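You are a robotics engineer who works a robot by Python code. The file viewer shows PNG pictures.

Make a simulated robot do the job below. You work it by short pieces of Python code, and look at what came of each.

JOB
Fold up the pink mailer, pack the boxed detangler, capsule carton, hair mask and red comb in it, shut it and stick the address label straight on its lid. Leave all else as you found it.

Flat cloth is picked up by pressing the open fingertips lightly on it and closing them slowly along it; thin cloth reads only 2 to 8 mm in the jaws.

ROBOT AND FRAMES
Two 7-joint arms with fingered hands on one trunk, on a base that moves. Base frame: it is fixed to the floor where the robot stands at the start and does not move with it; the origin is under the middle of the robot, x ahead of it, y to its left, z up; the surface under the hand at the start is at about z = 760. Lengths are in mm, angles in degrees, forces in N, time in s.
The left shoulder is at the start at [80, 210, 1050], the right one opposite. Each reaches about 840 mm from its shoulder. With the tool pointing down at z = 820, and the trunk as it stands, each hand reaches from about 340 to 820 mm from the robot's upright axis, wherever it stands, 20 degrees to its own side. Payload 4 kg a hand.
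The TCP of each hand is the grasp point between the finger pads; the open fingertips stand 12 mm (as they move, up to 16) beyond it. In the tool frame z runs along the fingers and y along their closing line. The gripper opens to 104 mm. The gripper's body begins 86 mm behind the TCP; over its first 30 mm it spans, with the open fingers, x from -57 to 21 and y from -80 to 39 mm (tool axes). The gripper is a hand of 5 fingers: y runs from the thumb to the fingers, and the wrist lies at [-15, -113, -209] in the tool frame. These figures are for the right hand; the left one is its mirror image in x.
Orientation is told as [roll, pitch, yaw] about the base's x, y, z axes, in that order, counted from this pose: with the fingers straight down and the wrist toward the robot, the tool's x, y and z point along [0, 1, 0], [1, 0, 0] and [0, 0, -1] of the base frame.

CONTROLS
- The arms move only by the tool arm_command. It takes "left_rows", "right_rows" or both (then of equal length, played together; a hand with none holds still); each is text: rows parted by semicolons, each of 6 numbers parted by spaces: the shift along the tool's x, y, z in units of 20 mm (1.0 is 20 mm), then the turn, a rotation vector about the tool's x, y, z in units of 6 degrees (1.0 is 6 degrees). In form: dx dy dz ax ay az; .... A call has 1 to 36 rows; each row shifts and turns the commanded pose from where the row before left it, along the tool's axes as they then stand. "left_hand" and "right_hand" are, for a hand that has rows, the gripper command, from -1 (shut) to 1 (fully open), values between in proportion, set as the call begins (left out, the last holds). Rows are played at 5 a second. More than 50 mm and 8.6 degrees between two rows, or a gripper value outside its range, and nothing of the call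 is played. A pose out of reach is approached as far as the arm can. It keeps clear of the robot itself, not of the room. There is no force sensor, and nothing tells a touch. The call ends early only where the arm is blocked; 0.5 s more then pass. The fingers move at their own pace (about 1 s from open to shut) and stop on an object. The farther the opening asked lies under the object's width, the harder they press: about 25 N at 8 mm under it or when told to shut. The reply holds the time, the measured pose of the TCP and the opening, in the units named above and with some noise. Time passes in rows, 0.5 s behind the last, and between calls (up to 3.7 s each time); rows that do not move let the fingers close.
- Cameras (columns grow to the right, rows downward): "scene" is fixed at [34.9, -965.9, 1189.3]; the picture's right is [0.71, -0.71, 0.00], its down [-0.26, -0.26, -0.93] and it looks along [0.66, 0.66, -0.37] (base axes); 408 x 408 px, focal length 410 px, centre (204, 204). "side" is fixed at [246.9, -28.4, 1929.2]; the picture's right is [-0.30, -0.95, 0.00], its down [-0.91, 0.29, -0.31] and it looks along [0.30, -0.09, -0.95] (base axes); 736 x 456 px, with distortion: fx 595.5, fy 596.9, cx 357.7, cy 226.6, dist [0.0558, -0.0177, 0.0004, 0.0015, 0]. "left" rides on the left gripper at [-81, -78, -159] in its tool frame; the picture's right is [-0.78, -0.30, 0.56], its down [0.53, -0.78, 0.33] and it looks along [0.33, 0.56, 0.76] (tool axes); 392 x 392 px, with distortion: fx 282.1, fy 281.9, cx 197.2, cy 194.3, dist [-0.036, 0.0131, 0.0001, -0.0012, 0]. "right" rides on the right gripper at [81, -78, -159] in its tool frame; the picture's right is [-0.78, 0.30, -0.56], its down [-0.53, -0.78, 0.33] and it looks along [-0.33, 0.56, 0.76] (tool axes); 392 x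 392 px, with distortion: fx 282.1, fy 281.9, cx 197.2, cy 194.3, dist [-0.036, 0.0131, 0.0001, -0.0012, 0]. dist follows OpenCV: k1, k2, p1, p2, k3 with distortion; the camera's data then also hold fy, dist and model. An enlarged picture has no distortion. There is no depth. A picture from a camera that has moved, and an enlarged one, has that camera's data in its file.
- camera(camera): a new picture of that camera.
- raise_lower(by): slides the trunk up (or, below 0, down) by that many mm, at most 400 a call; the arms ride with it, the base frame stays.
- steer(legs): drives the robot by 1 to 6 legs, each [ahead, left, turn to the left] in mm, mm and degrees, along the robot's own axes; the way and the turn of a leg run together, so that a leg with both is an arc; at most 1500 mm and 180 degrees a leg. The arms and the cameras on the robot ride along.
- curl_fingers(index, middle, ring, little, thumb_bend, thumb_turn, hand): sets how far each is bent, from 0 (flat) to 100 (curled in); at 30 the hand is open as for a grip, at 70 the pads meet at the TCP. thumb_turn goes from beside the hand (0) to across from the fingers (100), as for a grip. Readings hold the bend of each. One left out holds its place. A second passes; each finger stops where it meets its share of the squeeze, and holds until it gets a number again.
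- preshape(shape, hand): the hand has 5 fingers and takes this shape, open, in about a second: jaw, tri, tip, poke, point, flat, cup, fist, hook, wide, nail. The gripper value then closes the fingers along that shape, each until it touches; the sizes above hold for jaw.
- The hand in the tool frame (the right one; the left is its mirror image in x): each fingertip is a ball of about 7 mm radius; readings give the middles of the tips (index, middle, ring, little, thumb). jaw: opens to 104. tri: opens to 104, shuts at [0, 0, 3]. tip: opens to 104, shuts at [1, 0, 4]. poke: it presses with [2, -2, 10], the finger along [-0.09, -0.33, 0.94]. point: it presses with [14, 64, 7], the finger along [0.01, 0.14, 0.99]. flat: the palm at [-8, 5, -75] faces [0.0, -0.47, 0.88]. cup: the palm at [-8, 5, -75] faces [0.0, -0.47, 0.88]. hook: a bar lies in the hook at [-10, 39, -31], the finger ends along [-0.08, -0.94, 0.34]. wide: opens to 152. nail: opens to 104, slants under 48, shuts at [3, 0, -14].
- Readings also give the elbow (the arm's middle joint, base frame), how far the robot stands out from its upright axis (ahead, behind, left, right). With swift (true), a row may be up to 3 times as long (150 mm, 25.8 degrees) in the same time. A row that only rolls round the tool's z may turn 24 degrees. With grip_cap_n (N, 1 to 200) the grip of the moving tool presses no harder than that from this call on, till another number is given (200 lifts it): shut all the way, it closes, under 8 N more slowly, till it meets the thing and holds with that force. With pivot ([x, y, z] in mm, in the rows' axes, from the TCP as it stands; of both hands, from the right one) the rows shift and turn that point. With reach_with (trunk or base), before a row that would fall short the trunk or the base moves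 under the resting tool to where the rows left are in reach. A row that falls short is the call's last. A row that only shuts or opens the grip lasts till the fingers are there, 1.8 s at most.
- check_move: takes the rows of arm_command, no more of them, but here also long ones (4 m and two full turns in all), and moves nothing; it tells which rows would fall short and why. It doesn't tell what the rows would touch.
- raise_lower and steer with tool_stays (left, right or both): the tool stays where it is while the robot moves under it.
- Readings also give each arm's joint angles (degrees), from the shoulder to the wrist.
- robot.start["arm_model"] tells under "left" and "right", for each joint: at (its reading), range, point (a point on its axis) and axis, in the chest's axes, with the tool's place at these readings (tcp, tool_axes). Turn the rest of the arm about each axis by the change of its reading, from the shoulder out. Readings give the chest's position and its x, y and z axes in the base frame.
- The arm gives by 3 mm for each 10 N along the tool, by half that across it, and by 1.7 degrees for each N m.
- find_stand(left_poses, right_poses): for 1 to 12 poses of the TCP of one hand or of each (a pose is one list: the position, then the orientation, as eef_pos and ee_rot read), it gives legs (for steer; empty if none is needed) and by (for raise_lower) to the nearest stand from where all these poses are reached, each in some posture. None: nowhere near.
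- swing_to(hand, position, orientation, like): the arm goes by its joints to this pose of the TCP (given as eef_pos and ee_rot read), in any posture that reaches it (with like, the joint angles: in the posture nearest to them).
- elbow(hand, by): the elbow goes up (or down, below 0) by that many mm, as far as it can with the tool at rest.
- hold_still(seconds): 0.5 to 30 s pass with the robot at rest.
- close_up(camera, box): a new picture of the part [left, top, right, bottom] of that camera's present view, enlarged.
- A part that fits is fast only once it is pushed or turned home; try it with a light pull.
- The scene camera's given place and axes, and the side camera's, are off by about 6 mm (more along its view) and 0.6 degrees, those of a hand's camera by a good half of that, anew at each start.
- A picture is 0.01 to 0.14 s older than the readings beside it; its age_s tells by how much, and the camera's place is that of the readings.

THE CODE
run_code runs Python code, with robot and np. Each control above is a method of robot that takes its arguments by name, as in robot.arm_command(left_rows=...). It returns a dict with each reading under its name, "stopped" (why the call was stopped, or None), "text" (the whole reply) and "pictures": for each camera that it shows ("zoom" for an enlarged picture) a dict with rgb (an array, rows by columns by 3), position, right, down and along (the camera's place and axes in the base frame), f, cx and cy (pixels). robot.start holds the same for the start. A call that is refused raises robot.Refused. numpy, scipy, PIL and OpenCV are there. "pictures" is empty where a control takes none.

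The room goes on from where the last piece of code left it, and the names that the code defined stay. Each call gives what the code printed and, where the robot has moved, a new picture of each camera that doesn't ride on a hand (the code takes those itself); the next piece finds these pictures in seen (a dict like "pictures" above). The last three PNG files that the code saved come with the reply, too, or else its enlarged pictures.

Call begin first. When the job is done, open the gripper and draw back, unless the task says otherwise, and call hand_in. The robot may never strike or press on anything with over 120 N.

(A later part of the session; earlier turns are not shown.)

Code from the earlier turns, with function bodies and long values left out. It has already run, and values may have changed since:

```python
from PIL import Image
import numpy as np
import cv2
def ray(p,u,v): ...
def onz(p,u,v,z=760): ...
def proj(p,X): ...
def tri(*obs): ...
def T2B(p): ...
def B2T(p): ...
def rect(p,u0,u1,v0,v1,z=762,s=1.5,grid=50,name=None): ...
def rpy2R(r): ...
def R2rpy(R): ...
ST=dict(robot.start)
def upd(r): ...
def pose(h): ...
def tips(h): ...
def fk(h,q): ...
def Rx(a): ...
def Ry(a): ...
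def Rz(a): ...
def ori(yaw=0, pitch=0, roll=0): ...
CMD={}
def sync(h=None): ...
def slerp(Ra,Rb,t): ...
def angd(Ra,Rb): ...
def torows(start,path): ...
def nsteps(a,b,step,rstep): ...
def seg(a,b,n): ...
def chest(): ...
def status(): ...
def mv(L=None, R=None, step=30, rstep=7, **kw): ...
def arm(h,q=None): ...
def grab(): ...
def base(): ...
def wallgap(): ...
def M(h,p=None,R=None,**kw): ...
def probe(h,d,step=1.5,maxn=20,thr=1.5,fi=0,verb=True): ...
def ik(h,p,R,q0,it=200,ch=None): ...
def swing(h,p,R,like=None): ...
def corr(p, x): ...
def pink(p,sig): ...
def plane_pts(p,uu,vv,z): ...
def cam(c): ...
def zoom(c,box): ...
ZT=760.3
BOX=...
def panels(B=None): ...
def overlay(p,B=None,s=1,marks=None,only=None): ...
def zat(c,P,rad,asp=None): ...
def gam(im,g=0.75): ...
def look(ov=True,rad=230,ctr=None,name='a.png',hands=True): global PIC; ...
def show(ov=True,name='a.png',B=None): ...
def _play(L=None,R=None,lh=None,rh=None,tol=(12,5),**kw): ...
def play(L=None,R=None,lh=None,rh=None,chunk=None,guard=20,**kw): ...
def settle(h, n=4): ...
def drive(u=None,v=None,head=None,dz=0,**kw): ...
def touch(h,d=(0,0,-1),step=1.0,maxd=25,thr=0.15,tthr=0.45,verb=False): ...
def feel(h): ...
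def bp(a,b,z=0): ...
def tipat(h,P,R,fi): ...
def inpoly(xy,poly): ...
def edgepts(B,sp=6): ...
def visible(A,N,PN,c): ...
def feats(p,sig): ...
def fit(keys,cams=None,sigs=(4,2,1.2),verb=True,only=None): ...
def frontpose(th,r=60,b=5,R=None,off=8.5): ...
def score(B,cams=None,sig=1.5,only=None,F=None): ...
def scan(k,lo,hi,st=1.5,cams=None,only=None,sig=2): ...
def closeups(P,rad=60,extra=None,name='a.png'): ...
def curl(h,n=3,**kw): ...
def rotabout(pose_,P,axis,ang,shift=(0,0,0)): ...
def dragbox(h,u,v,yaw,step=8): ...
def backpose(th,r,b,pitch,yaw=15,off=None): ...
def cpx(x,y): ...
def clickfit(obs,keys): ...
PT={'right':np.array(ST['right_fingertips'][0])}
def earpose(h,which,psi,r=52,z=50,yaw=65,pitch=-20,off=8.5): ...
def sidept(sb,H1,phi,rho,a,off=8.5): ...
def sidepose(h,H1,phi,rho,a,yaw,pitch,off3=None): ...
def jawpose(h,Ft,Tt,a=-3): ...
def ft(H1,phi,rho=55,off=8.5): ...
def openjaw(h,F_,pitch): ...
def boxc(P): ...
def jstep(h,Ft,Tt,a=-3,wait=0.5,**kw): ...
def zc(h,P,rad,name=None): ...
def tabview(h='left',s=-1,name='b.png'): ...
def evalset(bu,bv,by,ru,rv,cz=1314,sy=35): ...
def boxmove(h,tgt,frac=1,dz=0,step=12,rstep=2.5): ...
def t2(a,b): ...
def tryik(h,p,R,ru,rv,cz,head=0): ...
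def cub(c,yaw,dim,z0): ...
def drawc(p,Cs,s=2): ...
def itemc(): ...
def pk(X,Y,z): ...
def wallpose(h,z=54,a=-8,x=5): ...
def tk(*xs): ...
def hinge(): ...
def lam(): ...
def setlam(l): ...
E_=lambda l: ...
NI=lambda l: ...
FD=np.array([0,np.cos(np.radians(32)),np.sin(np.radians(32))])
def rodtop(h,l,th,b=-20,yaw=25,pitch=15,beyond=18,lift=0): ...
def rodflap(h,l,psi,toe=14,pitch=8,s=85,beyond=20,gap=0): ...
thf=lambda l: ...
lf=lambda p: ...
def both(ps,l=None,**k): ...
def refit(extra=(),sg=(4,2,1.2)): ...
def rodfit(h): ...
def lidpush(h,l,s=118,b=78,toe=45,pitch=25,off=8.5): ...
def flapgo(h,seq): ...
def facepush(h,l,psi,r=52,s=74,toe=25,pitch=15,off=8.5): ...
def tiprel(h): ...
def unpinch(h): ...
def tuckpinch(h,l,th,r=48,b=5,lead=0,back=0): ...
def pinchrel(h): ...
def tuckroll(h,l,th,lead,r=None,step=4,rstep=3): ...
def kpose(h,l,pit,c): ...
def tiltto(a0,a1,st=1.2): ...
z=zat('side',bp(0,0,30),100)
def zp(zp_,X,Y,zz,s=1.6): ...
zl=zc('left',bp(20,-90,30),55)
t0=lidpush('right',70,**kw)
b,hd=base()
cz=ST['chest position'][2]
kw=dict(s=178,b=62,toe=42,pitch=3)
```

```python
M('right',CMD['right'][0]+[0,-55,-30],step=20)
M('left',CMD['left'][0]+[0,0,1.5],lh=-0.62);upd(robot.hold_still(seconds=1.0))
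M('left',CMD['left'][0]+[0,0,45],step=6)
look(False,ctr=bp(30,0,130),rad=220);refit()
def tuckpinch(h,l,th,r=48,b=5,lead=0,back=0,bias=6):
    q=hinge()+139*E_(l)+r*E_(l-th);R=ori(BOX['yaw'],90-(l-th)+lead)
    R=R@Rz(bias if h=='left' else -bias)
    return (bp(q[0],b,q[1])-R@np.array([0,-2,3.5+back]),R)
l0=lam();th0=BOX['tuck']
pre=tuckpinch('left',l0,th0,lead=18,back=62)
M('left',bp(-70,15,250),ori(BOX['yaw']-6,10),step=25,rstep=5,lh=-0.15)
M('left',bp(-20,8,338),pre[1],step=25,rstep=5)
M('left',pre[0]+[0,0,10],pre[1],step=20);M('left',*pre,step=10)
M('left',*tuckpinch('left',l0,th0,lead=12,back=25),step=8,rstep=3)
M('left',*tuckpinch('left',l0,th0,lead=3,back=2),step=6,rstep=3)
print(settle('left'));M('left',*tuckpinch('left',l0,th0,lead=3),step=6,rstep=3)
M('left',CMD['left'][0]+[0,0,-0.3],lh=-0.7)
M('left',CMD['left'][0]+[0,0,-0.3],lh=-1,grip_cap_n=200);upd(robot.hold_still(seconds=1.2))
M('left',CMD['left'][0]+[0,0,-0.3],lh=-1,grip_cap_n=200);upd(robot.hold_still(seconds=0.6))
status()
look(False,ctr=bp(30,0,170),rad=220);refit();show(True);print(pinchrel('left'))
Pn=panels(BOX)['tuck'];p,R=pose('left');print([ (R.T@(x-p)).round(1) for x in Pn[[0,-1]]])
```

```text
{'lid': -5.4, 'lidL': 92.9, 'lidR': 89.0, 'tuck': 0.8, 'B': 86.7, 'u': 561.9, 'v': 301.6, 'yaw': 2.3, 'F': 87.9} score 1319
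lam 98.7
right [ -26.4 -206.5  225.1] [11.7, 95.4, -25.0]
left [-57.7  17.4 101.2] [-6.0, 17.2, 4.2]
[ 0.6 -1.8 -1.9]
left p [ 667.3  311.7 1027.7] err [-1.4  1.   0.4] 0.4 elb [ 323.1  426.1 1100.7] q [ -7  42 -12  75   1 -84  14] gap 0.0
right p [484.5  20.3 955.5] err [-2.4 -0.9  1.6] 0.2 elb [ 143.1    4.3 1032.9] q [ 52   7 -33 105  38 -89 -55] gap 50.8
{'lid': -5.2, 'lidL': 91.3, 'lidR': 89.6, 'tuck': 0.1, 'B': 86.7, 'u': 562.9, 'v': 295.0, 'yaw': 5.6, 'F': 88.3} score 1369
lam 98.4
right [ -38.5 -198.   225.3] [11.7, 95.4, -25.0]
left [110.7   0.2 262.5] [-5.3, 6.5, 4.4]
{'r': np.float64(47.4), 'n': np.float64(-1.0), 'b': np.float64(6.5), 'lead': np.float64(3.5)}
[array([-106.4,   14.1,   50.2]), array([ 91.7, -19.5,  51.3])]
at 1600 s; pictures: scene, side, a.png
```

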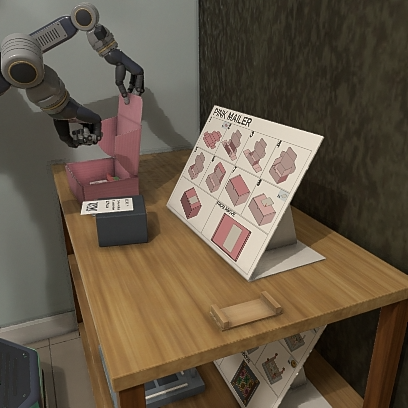

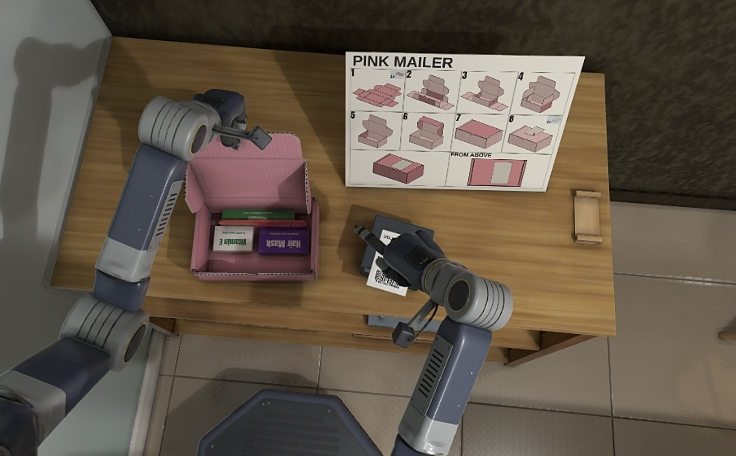

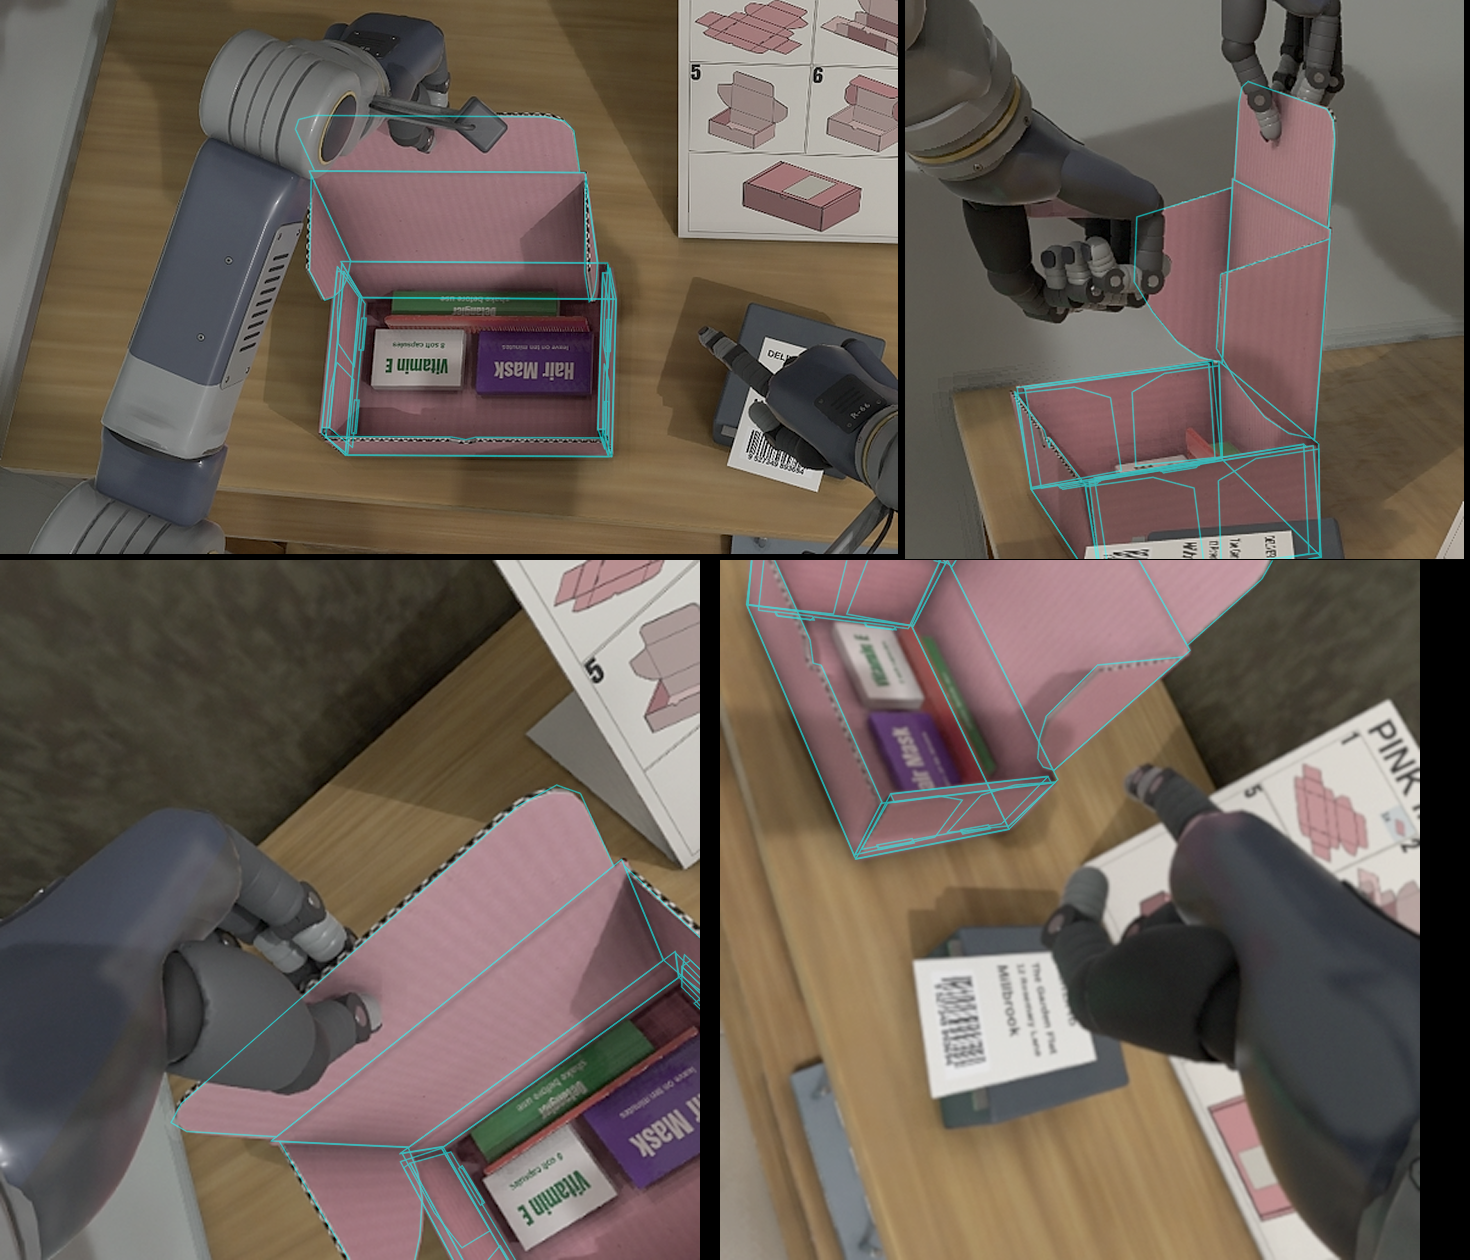

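```python
C0=CMD['left'];K=np.array([0,-3.9,50.8]);KP=C0[0]+C0[1]@K;AX=-(Rz(BOX['yaw'])@[0,1,0])
def rollp(a,dz,da=0): return rotabout(C0,KP,AX,a,Rz(BOX['yaw'])@np.array([da,0,dz]))
for a,dz in [(3,-1.2),(10,-2),(20,-2.8),(32,-3.3),(45,-3.8)]:
    M('left',*rollp(a,dz),step=3,rstep=2.5);print(a,feel('left'),ST['left_fingertips'][0])
BOX['tuck']=45
look(False,ctr=bp(30,0,170),rad=220);refit();show(True);print(pinchrel('left'))
```

```text
3 left dp [-0.2  1.3  0.9] drot [0.11, -0.39, -0.5] [-5.3, 6.5, 4.4]
10 left dp [-1.2  1.5  2.3] drot [0.18, -0.39, -0.55] [-5.3, 6.5, 4.4]
20 left dp [-1.8  2.   4.4] drot [-0.07, -0.3, -0.6] [-5.3, 6.5, 4.4]
32 left dp [-2.2  0.9  7.5] drot [0.26, -0.41, -0.65] [-5.3, 6.5, 4.4]
45 left dp [0.2 1.2 4.1] drot [0.28, 0.14, -0.34] [-5.3, 6.5, 4.4]
{'lid': 7.9, 'lidL': 105.0, 'lidR': 87.1, 'tuck': 49.4, 'B': 88.2, 'u': 589.3, 'v': 298.2, 'yaw': 5.0, 'F': 103.7} score 687
lam 83.8
right [ -64.  -198.9  225.4] [11.7, 95.4, -25.0]
left [ 49.7   0.  258.5] [-5.3, 6.5, 4.4]
{'r': np.float64(33.8), 'n': np.float64(-22.6), 'b': np.float64(6.3), 'lead': np.float64(-15.7)}
at 1606 s; pictures: scene, side, a.png
```

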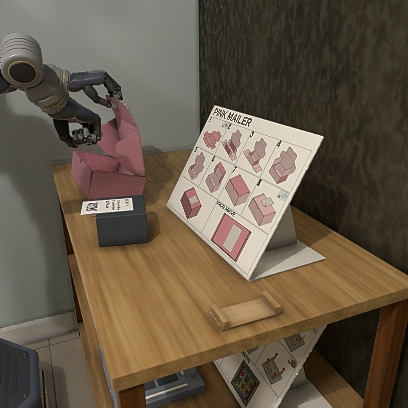

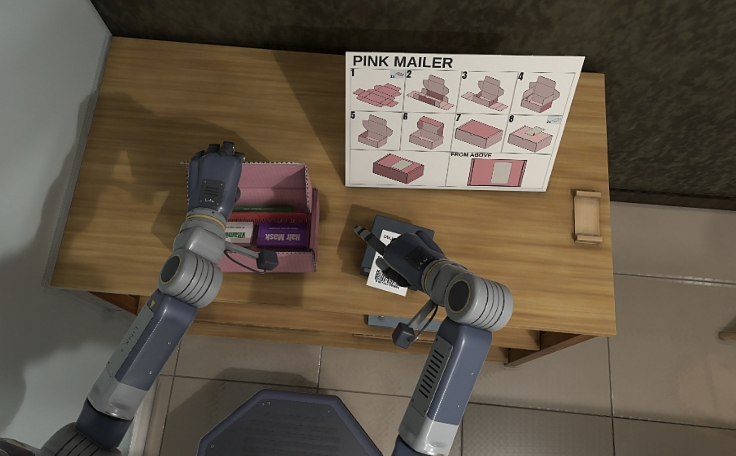

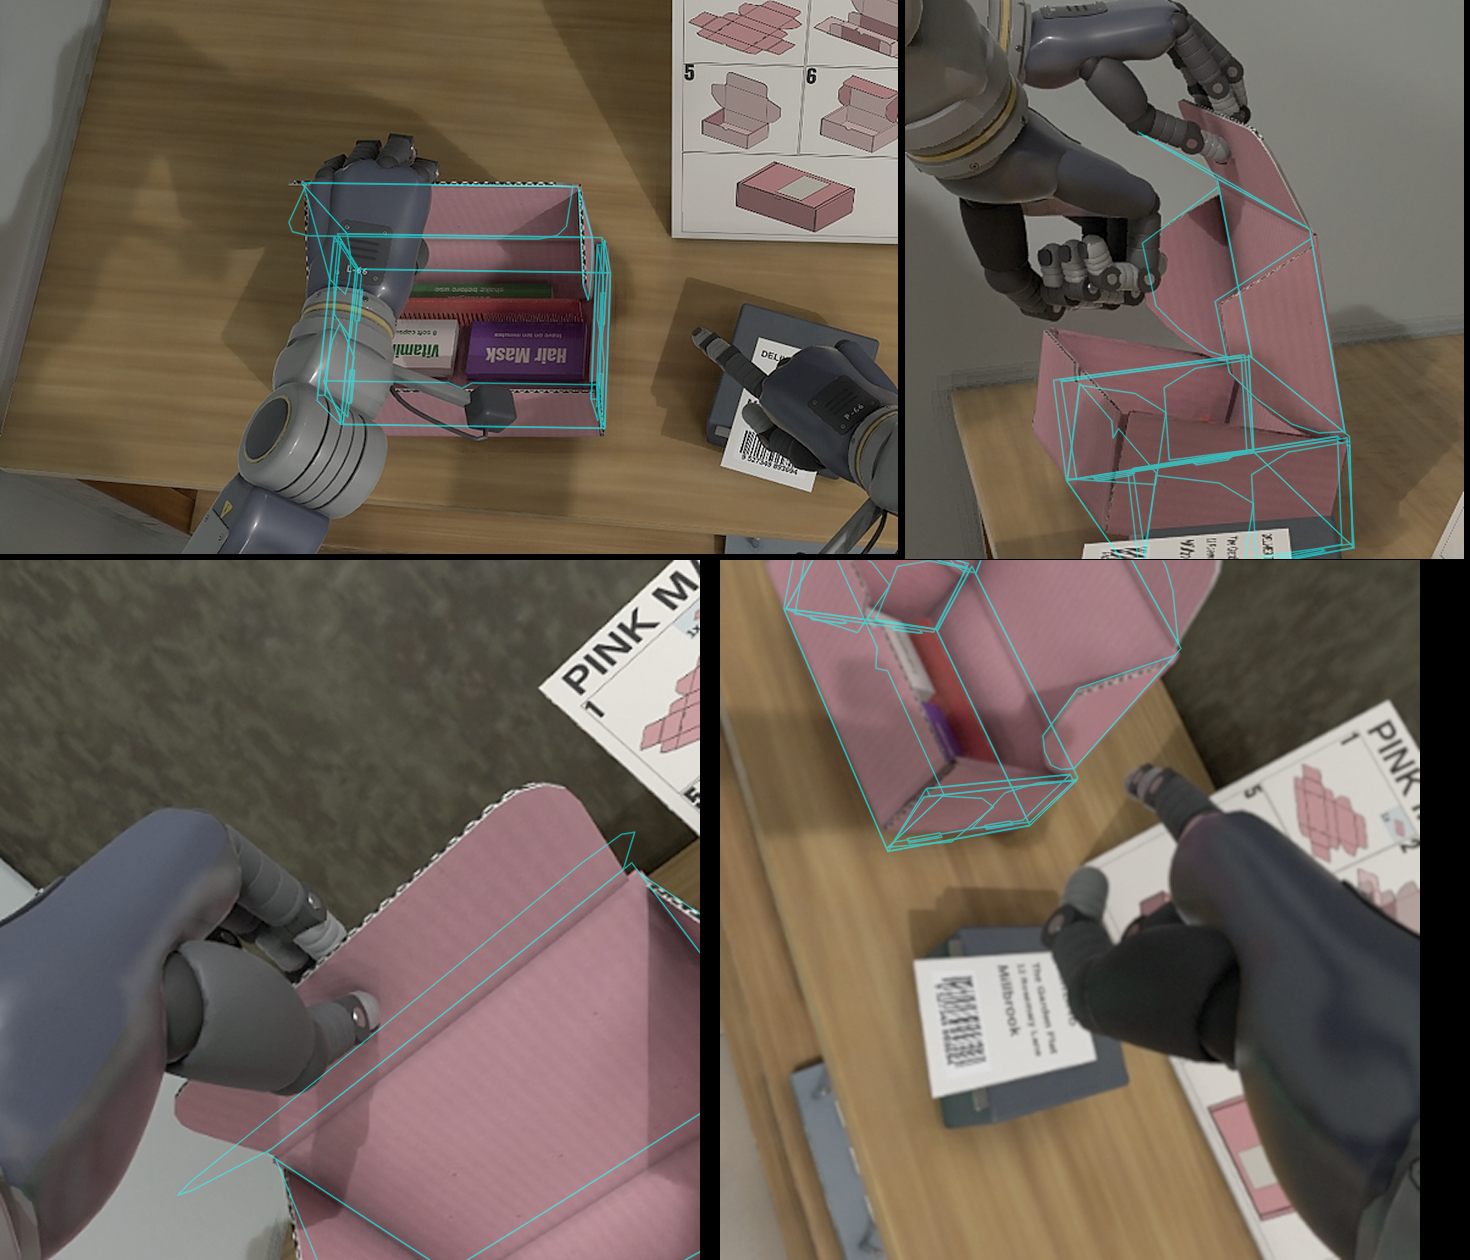

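```python
for a,dz in [(32,-3.0),(20,-2),(8,-1),(3,-0.5)]:
    M('left',*rollp(a,dz),step=3,rstep=2.5);print(a,feel('left'))
BOX.update(u=563,v=295,yaw=5.5,F=87,B=88,tuck=4,lidL=91,lidR=90);setlam(98)
look(False,ctr=bp(30,0,130),rad=220);refit();show(True);print(pinchrel('left'));status()
```

```text
32 left dp [-0.5  1.8  4.4] drot [0.33, -0.62, -0.5]
20 left dp [-1.6  0.5  2.9] drot [0.32, -0.23, -0.3]
8 left dp [-0.9  1.9  0.8] drot [0.02, -0.15, -0.39]
3 left dp [-1.4  1.7  1.1] drot [0.22, -0.3, -0.31]
{'lid': -6.3, 'lidL': 90.8, 'lidR': 89.7, 'tuck': 3.8, 'B': 87.7, 'u': 564.1, 'v': 294.1, 'yaw': 5.9, 'F': 88.0} score 1339
lam 98.6
right [ -40.6 -196.8  225.1] [11.7, 95.4, -25.0]
left [107.2   1.3 263.4] [-5.3, 6.5, 4.4]
{'r': np.float64(47.6), 'n': np.float64(-1.2), 'b': np.float64(7.6), 'lead': np.float64(3.2)}
left p [ 664.7  312.1 1028.3] err [-1.4  1.7  1.1] 0.5 elb [ 313.1  426.2 1089.9] q [ -7  40 -12  78  -1 -82  15] gap 0.0
right p [484.6  20.3 955.5] err [-2.2 -0.9  1.6] 0.3 elb [ 142.7    0.6 1033. ] q [ 52   7 -33 105  38 -89 -55] gap 50.8
at 1612 s; pictures: scene, side, a.png
```

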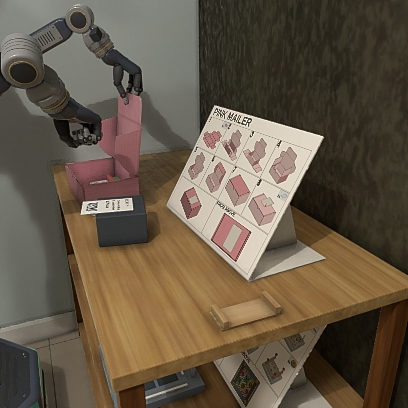

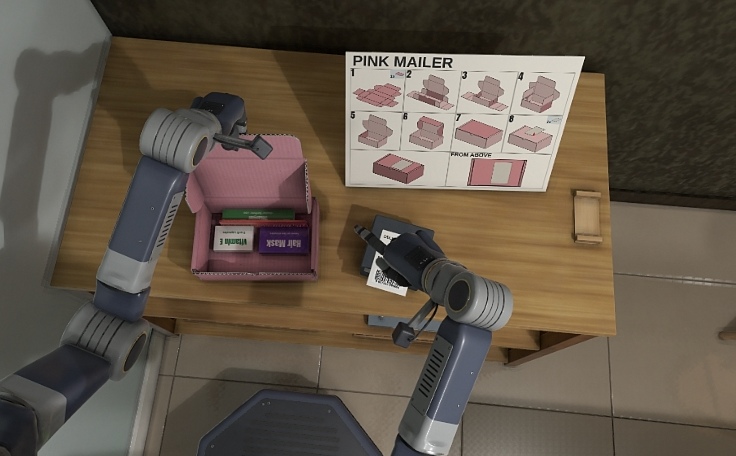

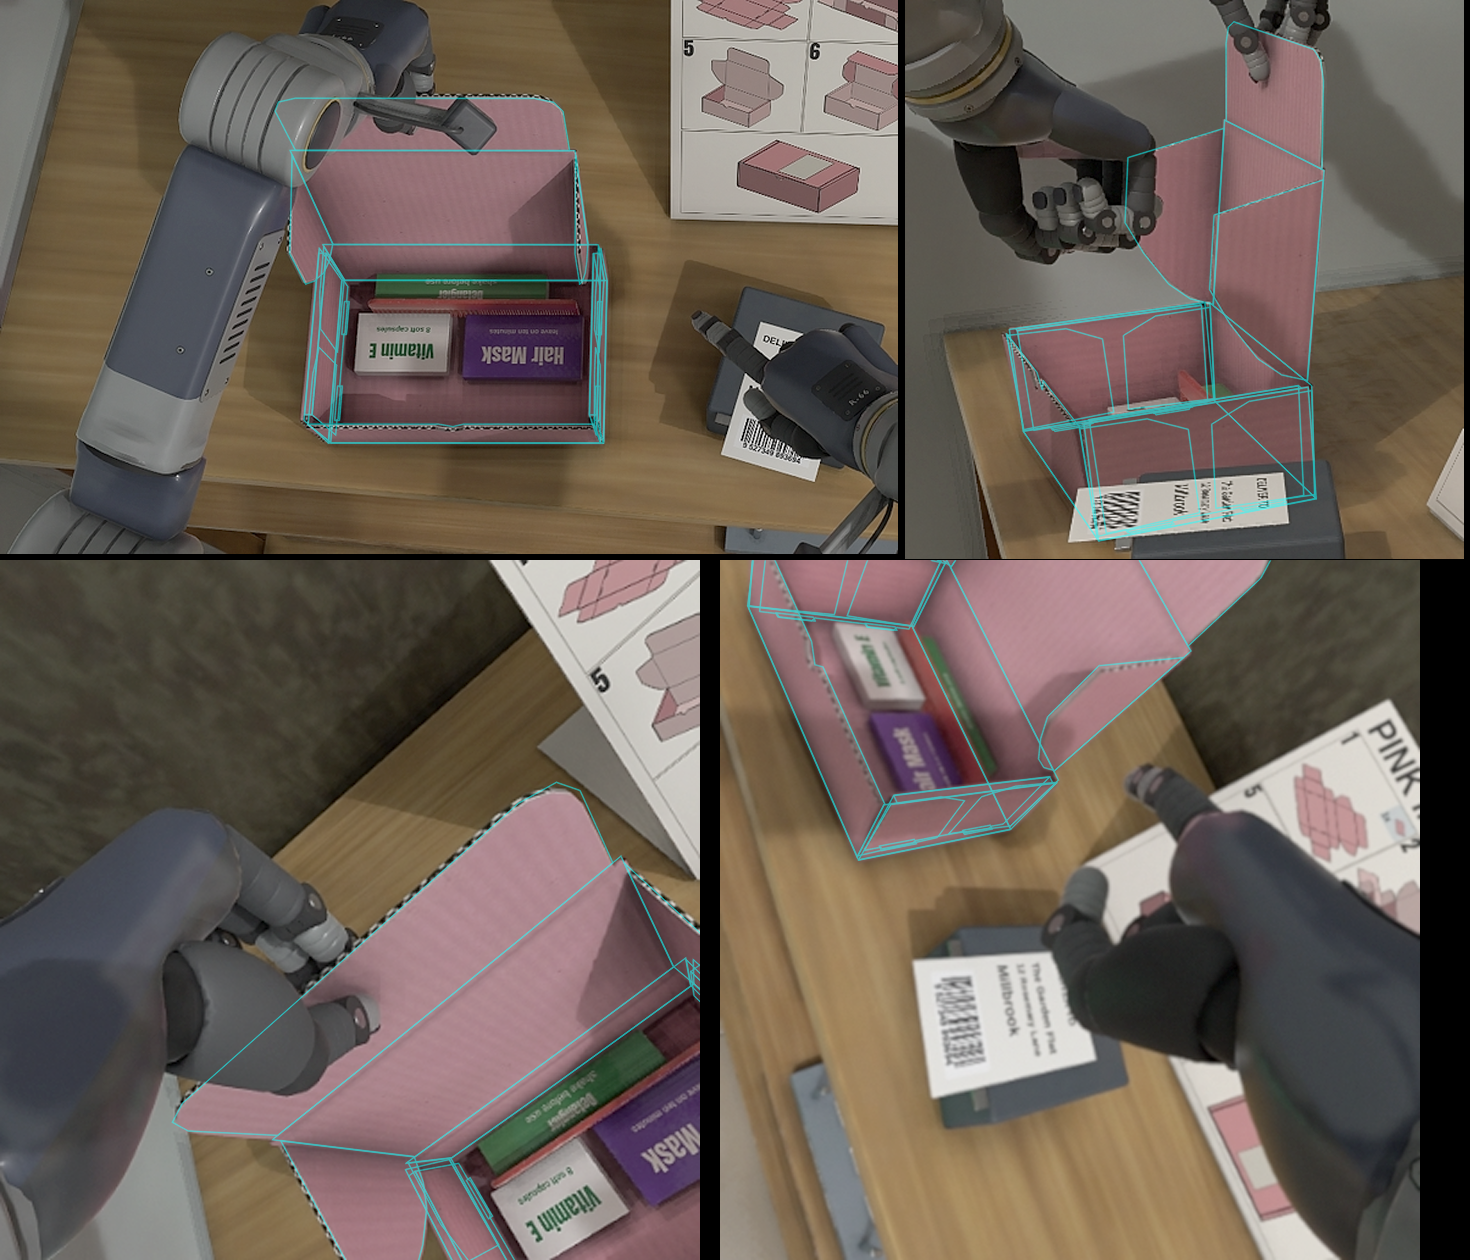

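```python
for a in (0,30,60,75,90,100):
    t=rollp(a,0);print(a,'cam',boxc(t[0]+t[1]@[-81,-78,-159]),'wrist',boxc(t[0]+t[1]@[15,-113,-209]),'thumbknuckle',boxc(t[0]+t[1]@[-5,-55,-55]))
def wallpress(h,a=-48,toe=55,pitch=5,beyond=20,lift=0):
    sb=1 if h=='left' else -1;R=ori(BOX['yaw']-sb*toe,pitch);f=R@FD;f=f/np.linalg.norm(f)
    n=np.cross(f,Rz(BOX['yaw'])@[1,0,0]);n/=np.linalg.norm(n);n*=np.sign(n[2])
    return tipat(h,bp(a,sb*108,80)+beyond*f+8.5*n+[0,0,lift],R,PT[h])
for toe,pitch in [(55,5),(70,0),(45,0)]:
    t=wallpress('right',toe=toe,pitch=pitch);print(toe,pitch)
    for nm,o in dict(tip=PT['right'],thumb=[18.5,31,-26],thk=[15,-10,-22],knm=[-11,28,-20],knl=[-45,20,-30],cam=[81,-78,-159],wr=[-15,-113,-209]).items():
        X=t[0]+t[1]@np.array(o,float);print('  ',nm,boxc(X),X)
    b,hd=base();print(tryik('right',*t,b[0],b[1],ST['chest position'][2]))
```

```text
0 cam [ 29.4 -62.  432.9] wrist [ 15.3  38.2 484.8] thumbknuckle [ 55.6   9.7 326.6]
30 cam [-69.6 -61.5 370.1] wrist [-107.7   38.9  407.7] thumbknuckle [  6.3   9.9 290.9]
60 cam [-123.9  -61.2  266.2] wrist [-175.7   39.2  279.4] thumbknuckle [-18.5  10.1 235.4]
75 cam [-129.1  -61.2  207.3] wrist [-182.6   39.3  206.5] thumbknuckle [-19.4  10.1 204.7]
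90 cam [-119.   -61.2  149. ] wrist [-170.4   39.2  134.3] thumbknuckle [-12.3  10.  174.8]
100 cam [-103.9  -61.3  112.5] wrist [-152.    39.1   89. ] thumbknuckle [ -3.4  10.  156.4]
55 5
   tip [-37.8 -88.9  78.1] [535.6 201.8 838.4]
   thumb [ -80.3 -138.3   73.5] [498.4 148.3 833.8]
   thk [-100.7 -173.5   65.9] [481.7 111.2 826.2]
   knm [ -57.5 -157.2   67.2] [522.9 131.8 827.5]
   knl [ -34.8 -184.    76.5] [548.3 107.5 836.8]
   cam [-200.4 -200.9  196.5] [385.3  73.8 956.8]
   wr [-144.3 -288.1  243.2] [ 450.    -7.2 1003.5]
([-27, 8, 39, 74, 37, -70, -83], np.float64(0.0))
70 0
   tip [-42.2 -87.4  76.5] [531.1 202.9 836.8]
   thumb [ -70.5 -146.2   77.5] [508.9 141.4 837.8]
   thk [ -81.3 -185.9   73.5] [502.3 100.8 833.8]
   knm [ -43.8 -159.1   71.5] [536.8 131.3 831.8]
   knl [ -14.6 -178.3   81.5] [567.8 115.3 841.8]
   cam [-166.5 -227.3  210.5] [421.7  51.  970.8]
   wr [ -88.3 -293.   260.5] [ 506.2   -6.4 1020.8]
([-20, 20, 36, 65, 26, -83, -94], np.float64(0.0))
45 0
   tip [-36.  -90.4  75.8] [537.5 200.5 836.1]
   thumb [ -86.6 -131.7   76.8] [491.5 154.2 837.1]
   thk [-113.1 -163.2   72.8] [468.3 120.2 833.1]
   knm [ -67.8 -154.7   70.8] [512.5 133.2 831.1]
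   knl [ -49.4 -184.4   80.8] [533.8 105.6 841.1]
   cam [-207.8 -164.6  209.8] [374.2 109.1 970.1]
   wr [-164.7 -257.3  259.8] [ 426.6   21.4 1020.1]
([-33, 2, 35, 82, 32, -63, -62], np.float64(0.0))
at 1612 s; pictures: none, as the robot has not moved
```

```python
def frontpress(h,b=-88,toe=35,pitch=14,beyond=24,lift=0):
    sb=1 if h=='left' else -1;R=ori(BOX['yaw']-sb*toe,pitch);f=R@FD;f=f/np.linalg.norm(f)
    n=np.cross(f,Rz(BOX['yaw'])@[0,1,0]);n/=np.linalg.norm(n);n*=np.sign(n[2])
    return tipat(h,bp(-72.5-78.5*np.cos(np.radians(BOX['F'])),b,80)+beyond*f+8.5*n+[0,0,lift],R,PT[h])
t=frontpress('right')
for nm,o in dict(tip=PT['right'],thumb=[18.5,31,-26],thk=[15,-10,-22],knm=[-11,28,-20],knl=[-45,20,-30],cam=[81,-78,-159],wr=[-15,-113,-209]).items():
    X=t[0]+t[1]@np.array(o,float);print('  ',nm,boxc(X),X)
M('right',t[0]+[0,10,75],t[1],step=20,rstep=5);M('right',t[0]+[0,0,14],step=10)
print(settle('right'));M('right',t[0]+[0,0,6])
print(boxc(tips('right')[0]))
look(False,ctr=bp(-60,-90,80),rad=130);show(True)
```

```text
tip [-53.4 -74.9  80.5] [518.7 214.1 840.8]
   thumb [-108.9 -105.9   65.7] [466.6 177.6 826. ]
   thk [-138.7 -131.    51.9] [439.5 149.6 812.2]
   knm [ -93.2 -130.9   59.2] [484.8 154.4 819.5]
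   knl [ -82.1 -164.6   67. ] [499.3 122.  827.3]
   cam [-257.8 -133.8  168.4] [321.4 134.6 928.7]
   wr [-240.4 -238.9  208.5] [349.3  31.9 968.8]
[-0.3 -1.   2.4]
[-54.7 -73.3  86.2]
at 1618 s; pictures: scene, side, a.png
```

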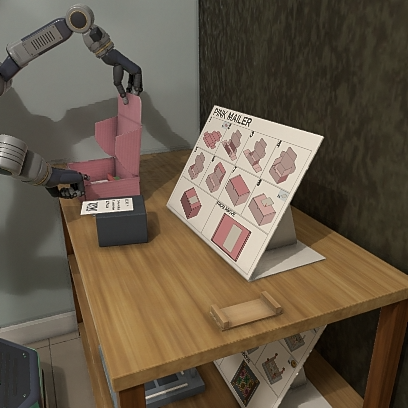

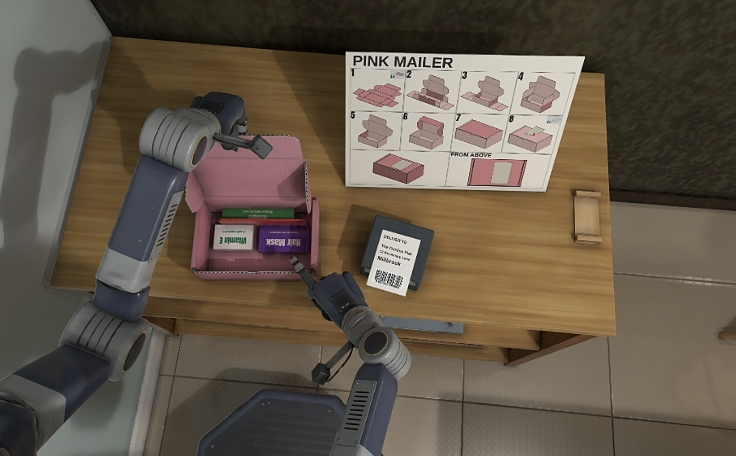

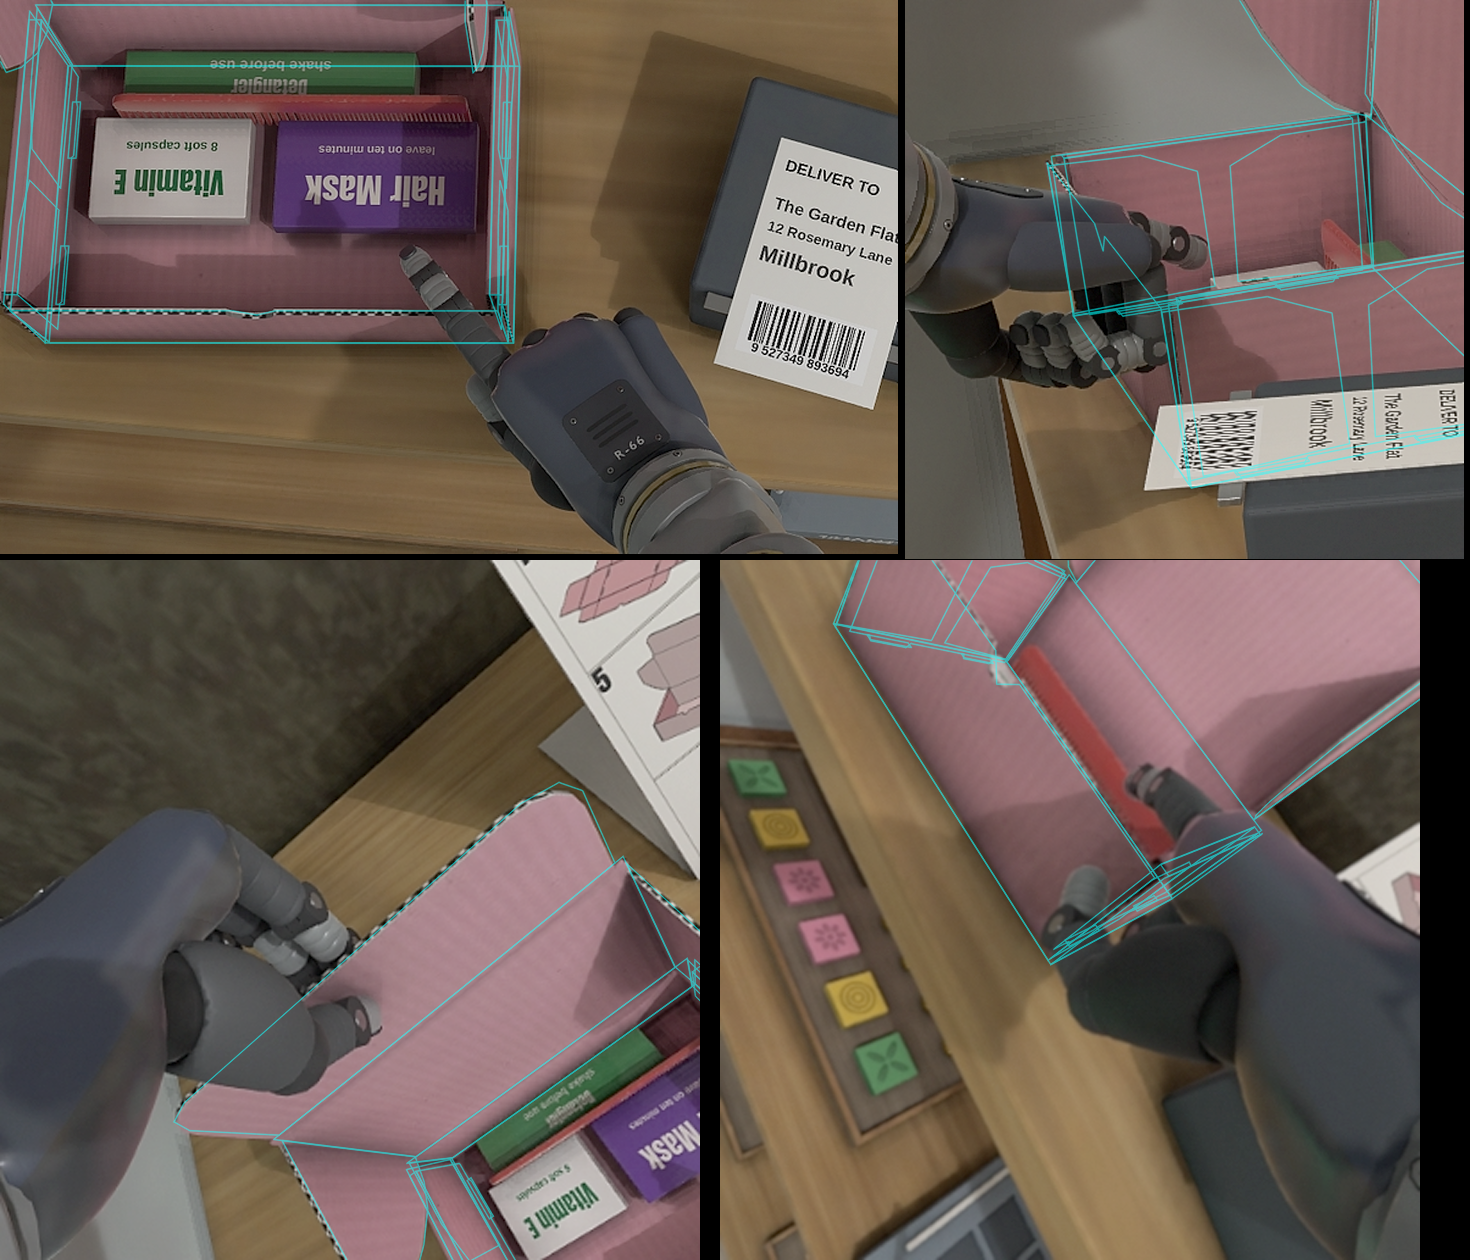

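```python
for i in range(8):
    M('right',CMD['right'][0]+[0,0,-2.5])
    print(i,feel('right'),ST['right_fingertips'][0])
    w=angd(pose('right')[1],CMD['right'][1])
    if w>1.0: break
look(False,ctr=bp(-20,-30,100),rad=180);refit();show(True)
```

```text
0 right dp [-0.7 -0.1  0.1] drot [0.0, 0.0, 0.0] [11.7, 95.4, -25.0]
1 right dp [-0.5  1.5  0.1] drot [-0.07, -0.06, -0.02] [11.7, 95.4, -25.0]
2 right dp [-1.9  0.5 -0.7] drot [-0.07, -0.06, -0.02] [11.7, 95.4, -25.0]
3 right dp [ 0.5  0.1 -0.1] drot [-0.07, -0.06, -0.02] [11.7, 95.4, -25.0]
4 right dp [-0.2 -0.4 -0.7] drot [0.0, 0.0, 0.0] [11.7, 95.4, -25.0]
5 right dp [-1.2  0.   0.1] drot [0.07, -0.08, -0.0] [11.6, 96.6, -25.2]
6 right dp [1.2 0.2 0.6] drot [0.06, -0.21, -0.02] [12.3, 96.0, -25.8]
7 right dp [0.4 0.6 2.1] drot [0.39, -0.46, -0.1] [11.0, 96.9, -25.3]
{'lid': -4.7, 'lidL': 91.8, 'lidR': 85.9, 'tuck': 4.8, 'B': 87.5, 'u': 568.3, 'v': 295.3, 'yaw': 5.0, 'F': 87.9} score 1098
lam 97.2
right [-55.1 -76.9  70.1] [11.0, 96.9, -25.3]
left [102.8  -1.3 264.6] [-7.0, 5.9, 4.3]
at 1623 s; pictures: scene, side, a.png
```

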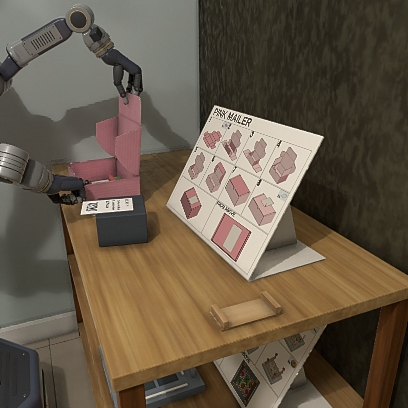

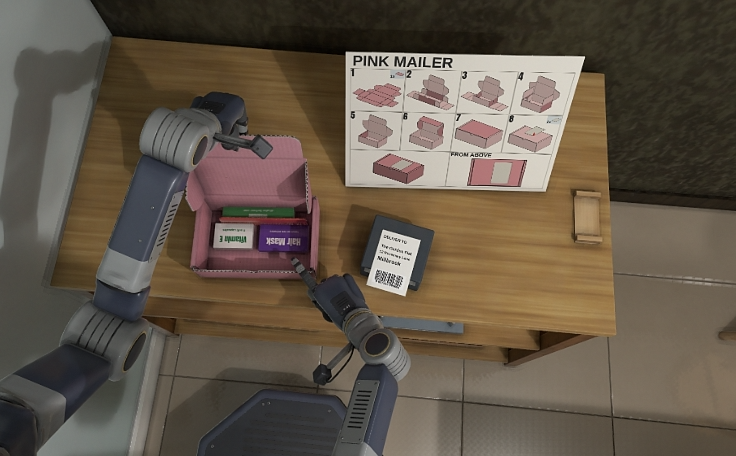

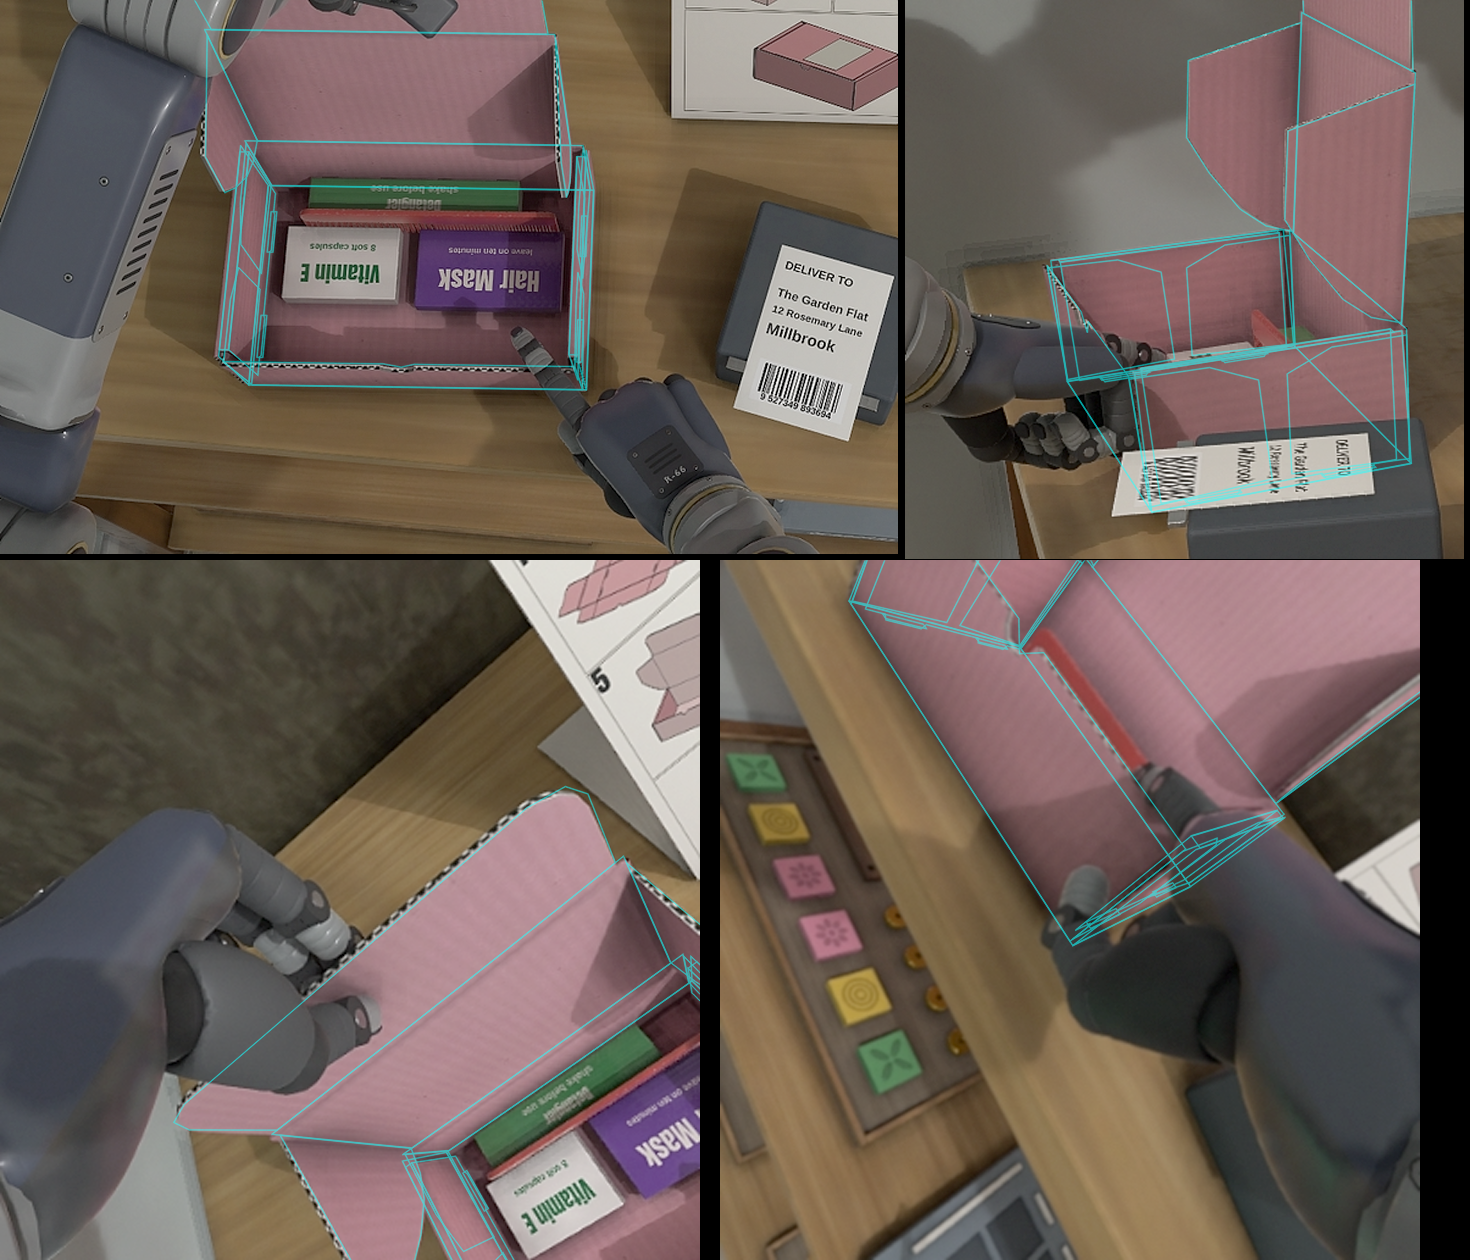

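```python
M('right',CMD['right'][0]+[0,0,-1.5]);print(feel('right'))
def avgerr(h,n=3):
    E=[pose(h)[0]-CMD[h][0]]
    for i in range(n-1):
        upd(robot.hold_still(seconds=0.5));E.append(pose(h)[0]-CMD[h][0])
    return np.mean(E,0)
DZ=-0.3
def rollgo(seq,want=1.6):
    global DZ
    for a,da,dzl in seq:
        M('left',*rollp(a,DZ+dzl,da),step=3,rstep=2.5);e=avgerr('left',2)
        print(a,'DZ %.1f'%DZ,e,feel('left'),'|',feel('right'))
        DZ+=float(np.clip(0.7*(e[2]-want),-0.8,2.5))
rollgo([(8,0,0),(14,0,0),(20,1,0),(27,2,0),(34,3,0),(42,4,0)])
BOX['tuck']=43
look(False,ctr=bp(20,0,150),rad=220);refit();show(True);print(pinchrel('left'))
```

```text
right dp [2.2 0.5 4.2] drot [0.72, -0.7, -0.17]
8 DZ -0.3 [-1.6  2.3  1.4] left dp [-1.4  2.2  1.5] drot [0.23, -0.06, -0.08] | right dp [0.4 0.  2.7] drot [0.73, -0.56, -0.25]
14 DZ -0.4 [-1.7  1.   2.5] left dp [-1.5  0.9  2.4] drot [0.25, -0.04, -0.25] | right dp [-0.8 -0.4  1.5] drot [0.33, -0.24, -0.18]
20 DZ 0.2 [-0.4  1.1  1.3] left dp [-0.5  1.2  1.3] drot [0.24, -0.03, -0.22] | right dp [0.1 0.4 0.7] drot [0.2, -0.09, -0.08]
27 DZ 0.0 [-1.1  1.2  3. ] left dp [-1.3  1.   3. ] drot [0.28, -0.03, -0.38] | right dp [0.1 0.7 4.1] drot [0.38, -0.59, -0.22]
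34 DZ 1.0 [-1.7  0.5  4.6] left dp [-1.7  0.4  4.6] drot [0.38, 0.04, -0.31] | right dp [2.7 0.  4.6] drot [0.54, -0.33, -0.45]
42 DZ 3.1 [-1.3  0.3  2.7] left dp [-1.3  0.3  2.7] drot [0.17, 0.01, -0.61] | right dp [-1.2  1.2  3.3] drot [0.19, -0.37, -0.02]
{'lid': -1.6, 'lidL': 93.8, 'lidR': 90.3, 'tuck': 24.3, 'B': 87.4, 'u': 565.8, 'v': 295.1, 'yaw': 4.7, 'F': 87.5} score 844
lam 94.2
right [-53.1 -77.2  69.1] [9.8, 96.7, -24.9]
left [ 77.6   0.2 265.4] [-5.8, 6.4, 4.0]
{'r': np.float64(46.2), 'n': np.float64(-2.7), 'b': np.float64(6.9), 'lead': np.float64(17.0)}
at 1634 s; pictures: scene, side, a.png
```

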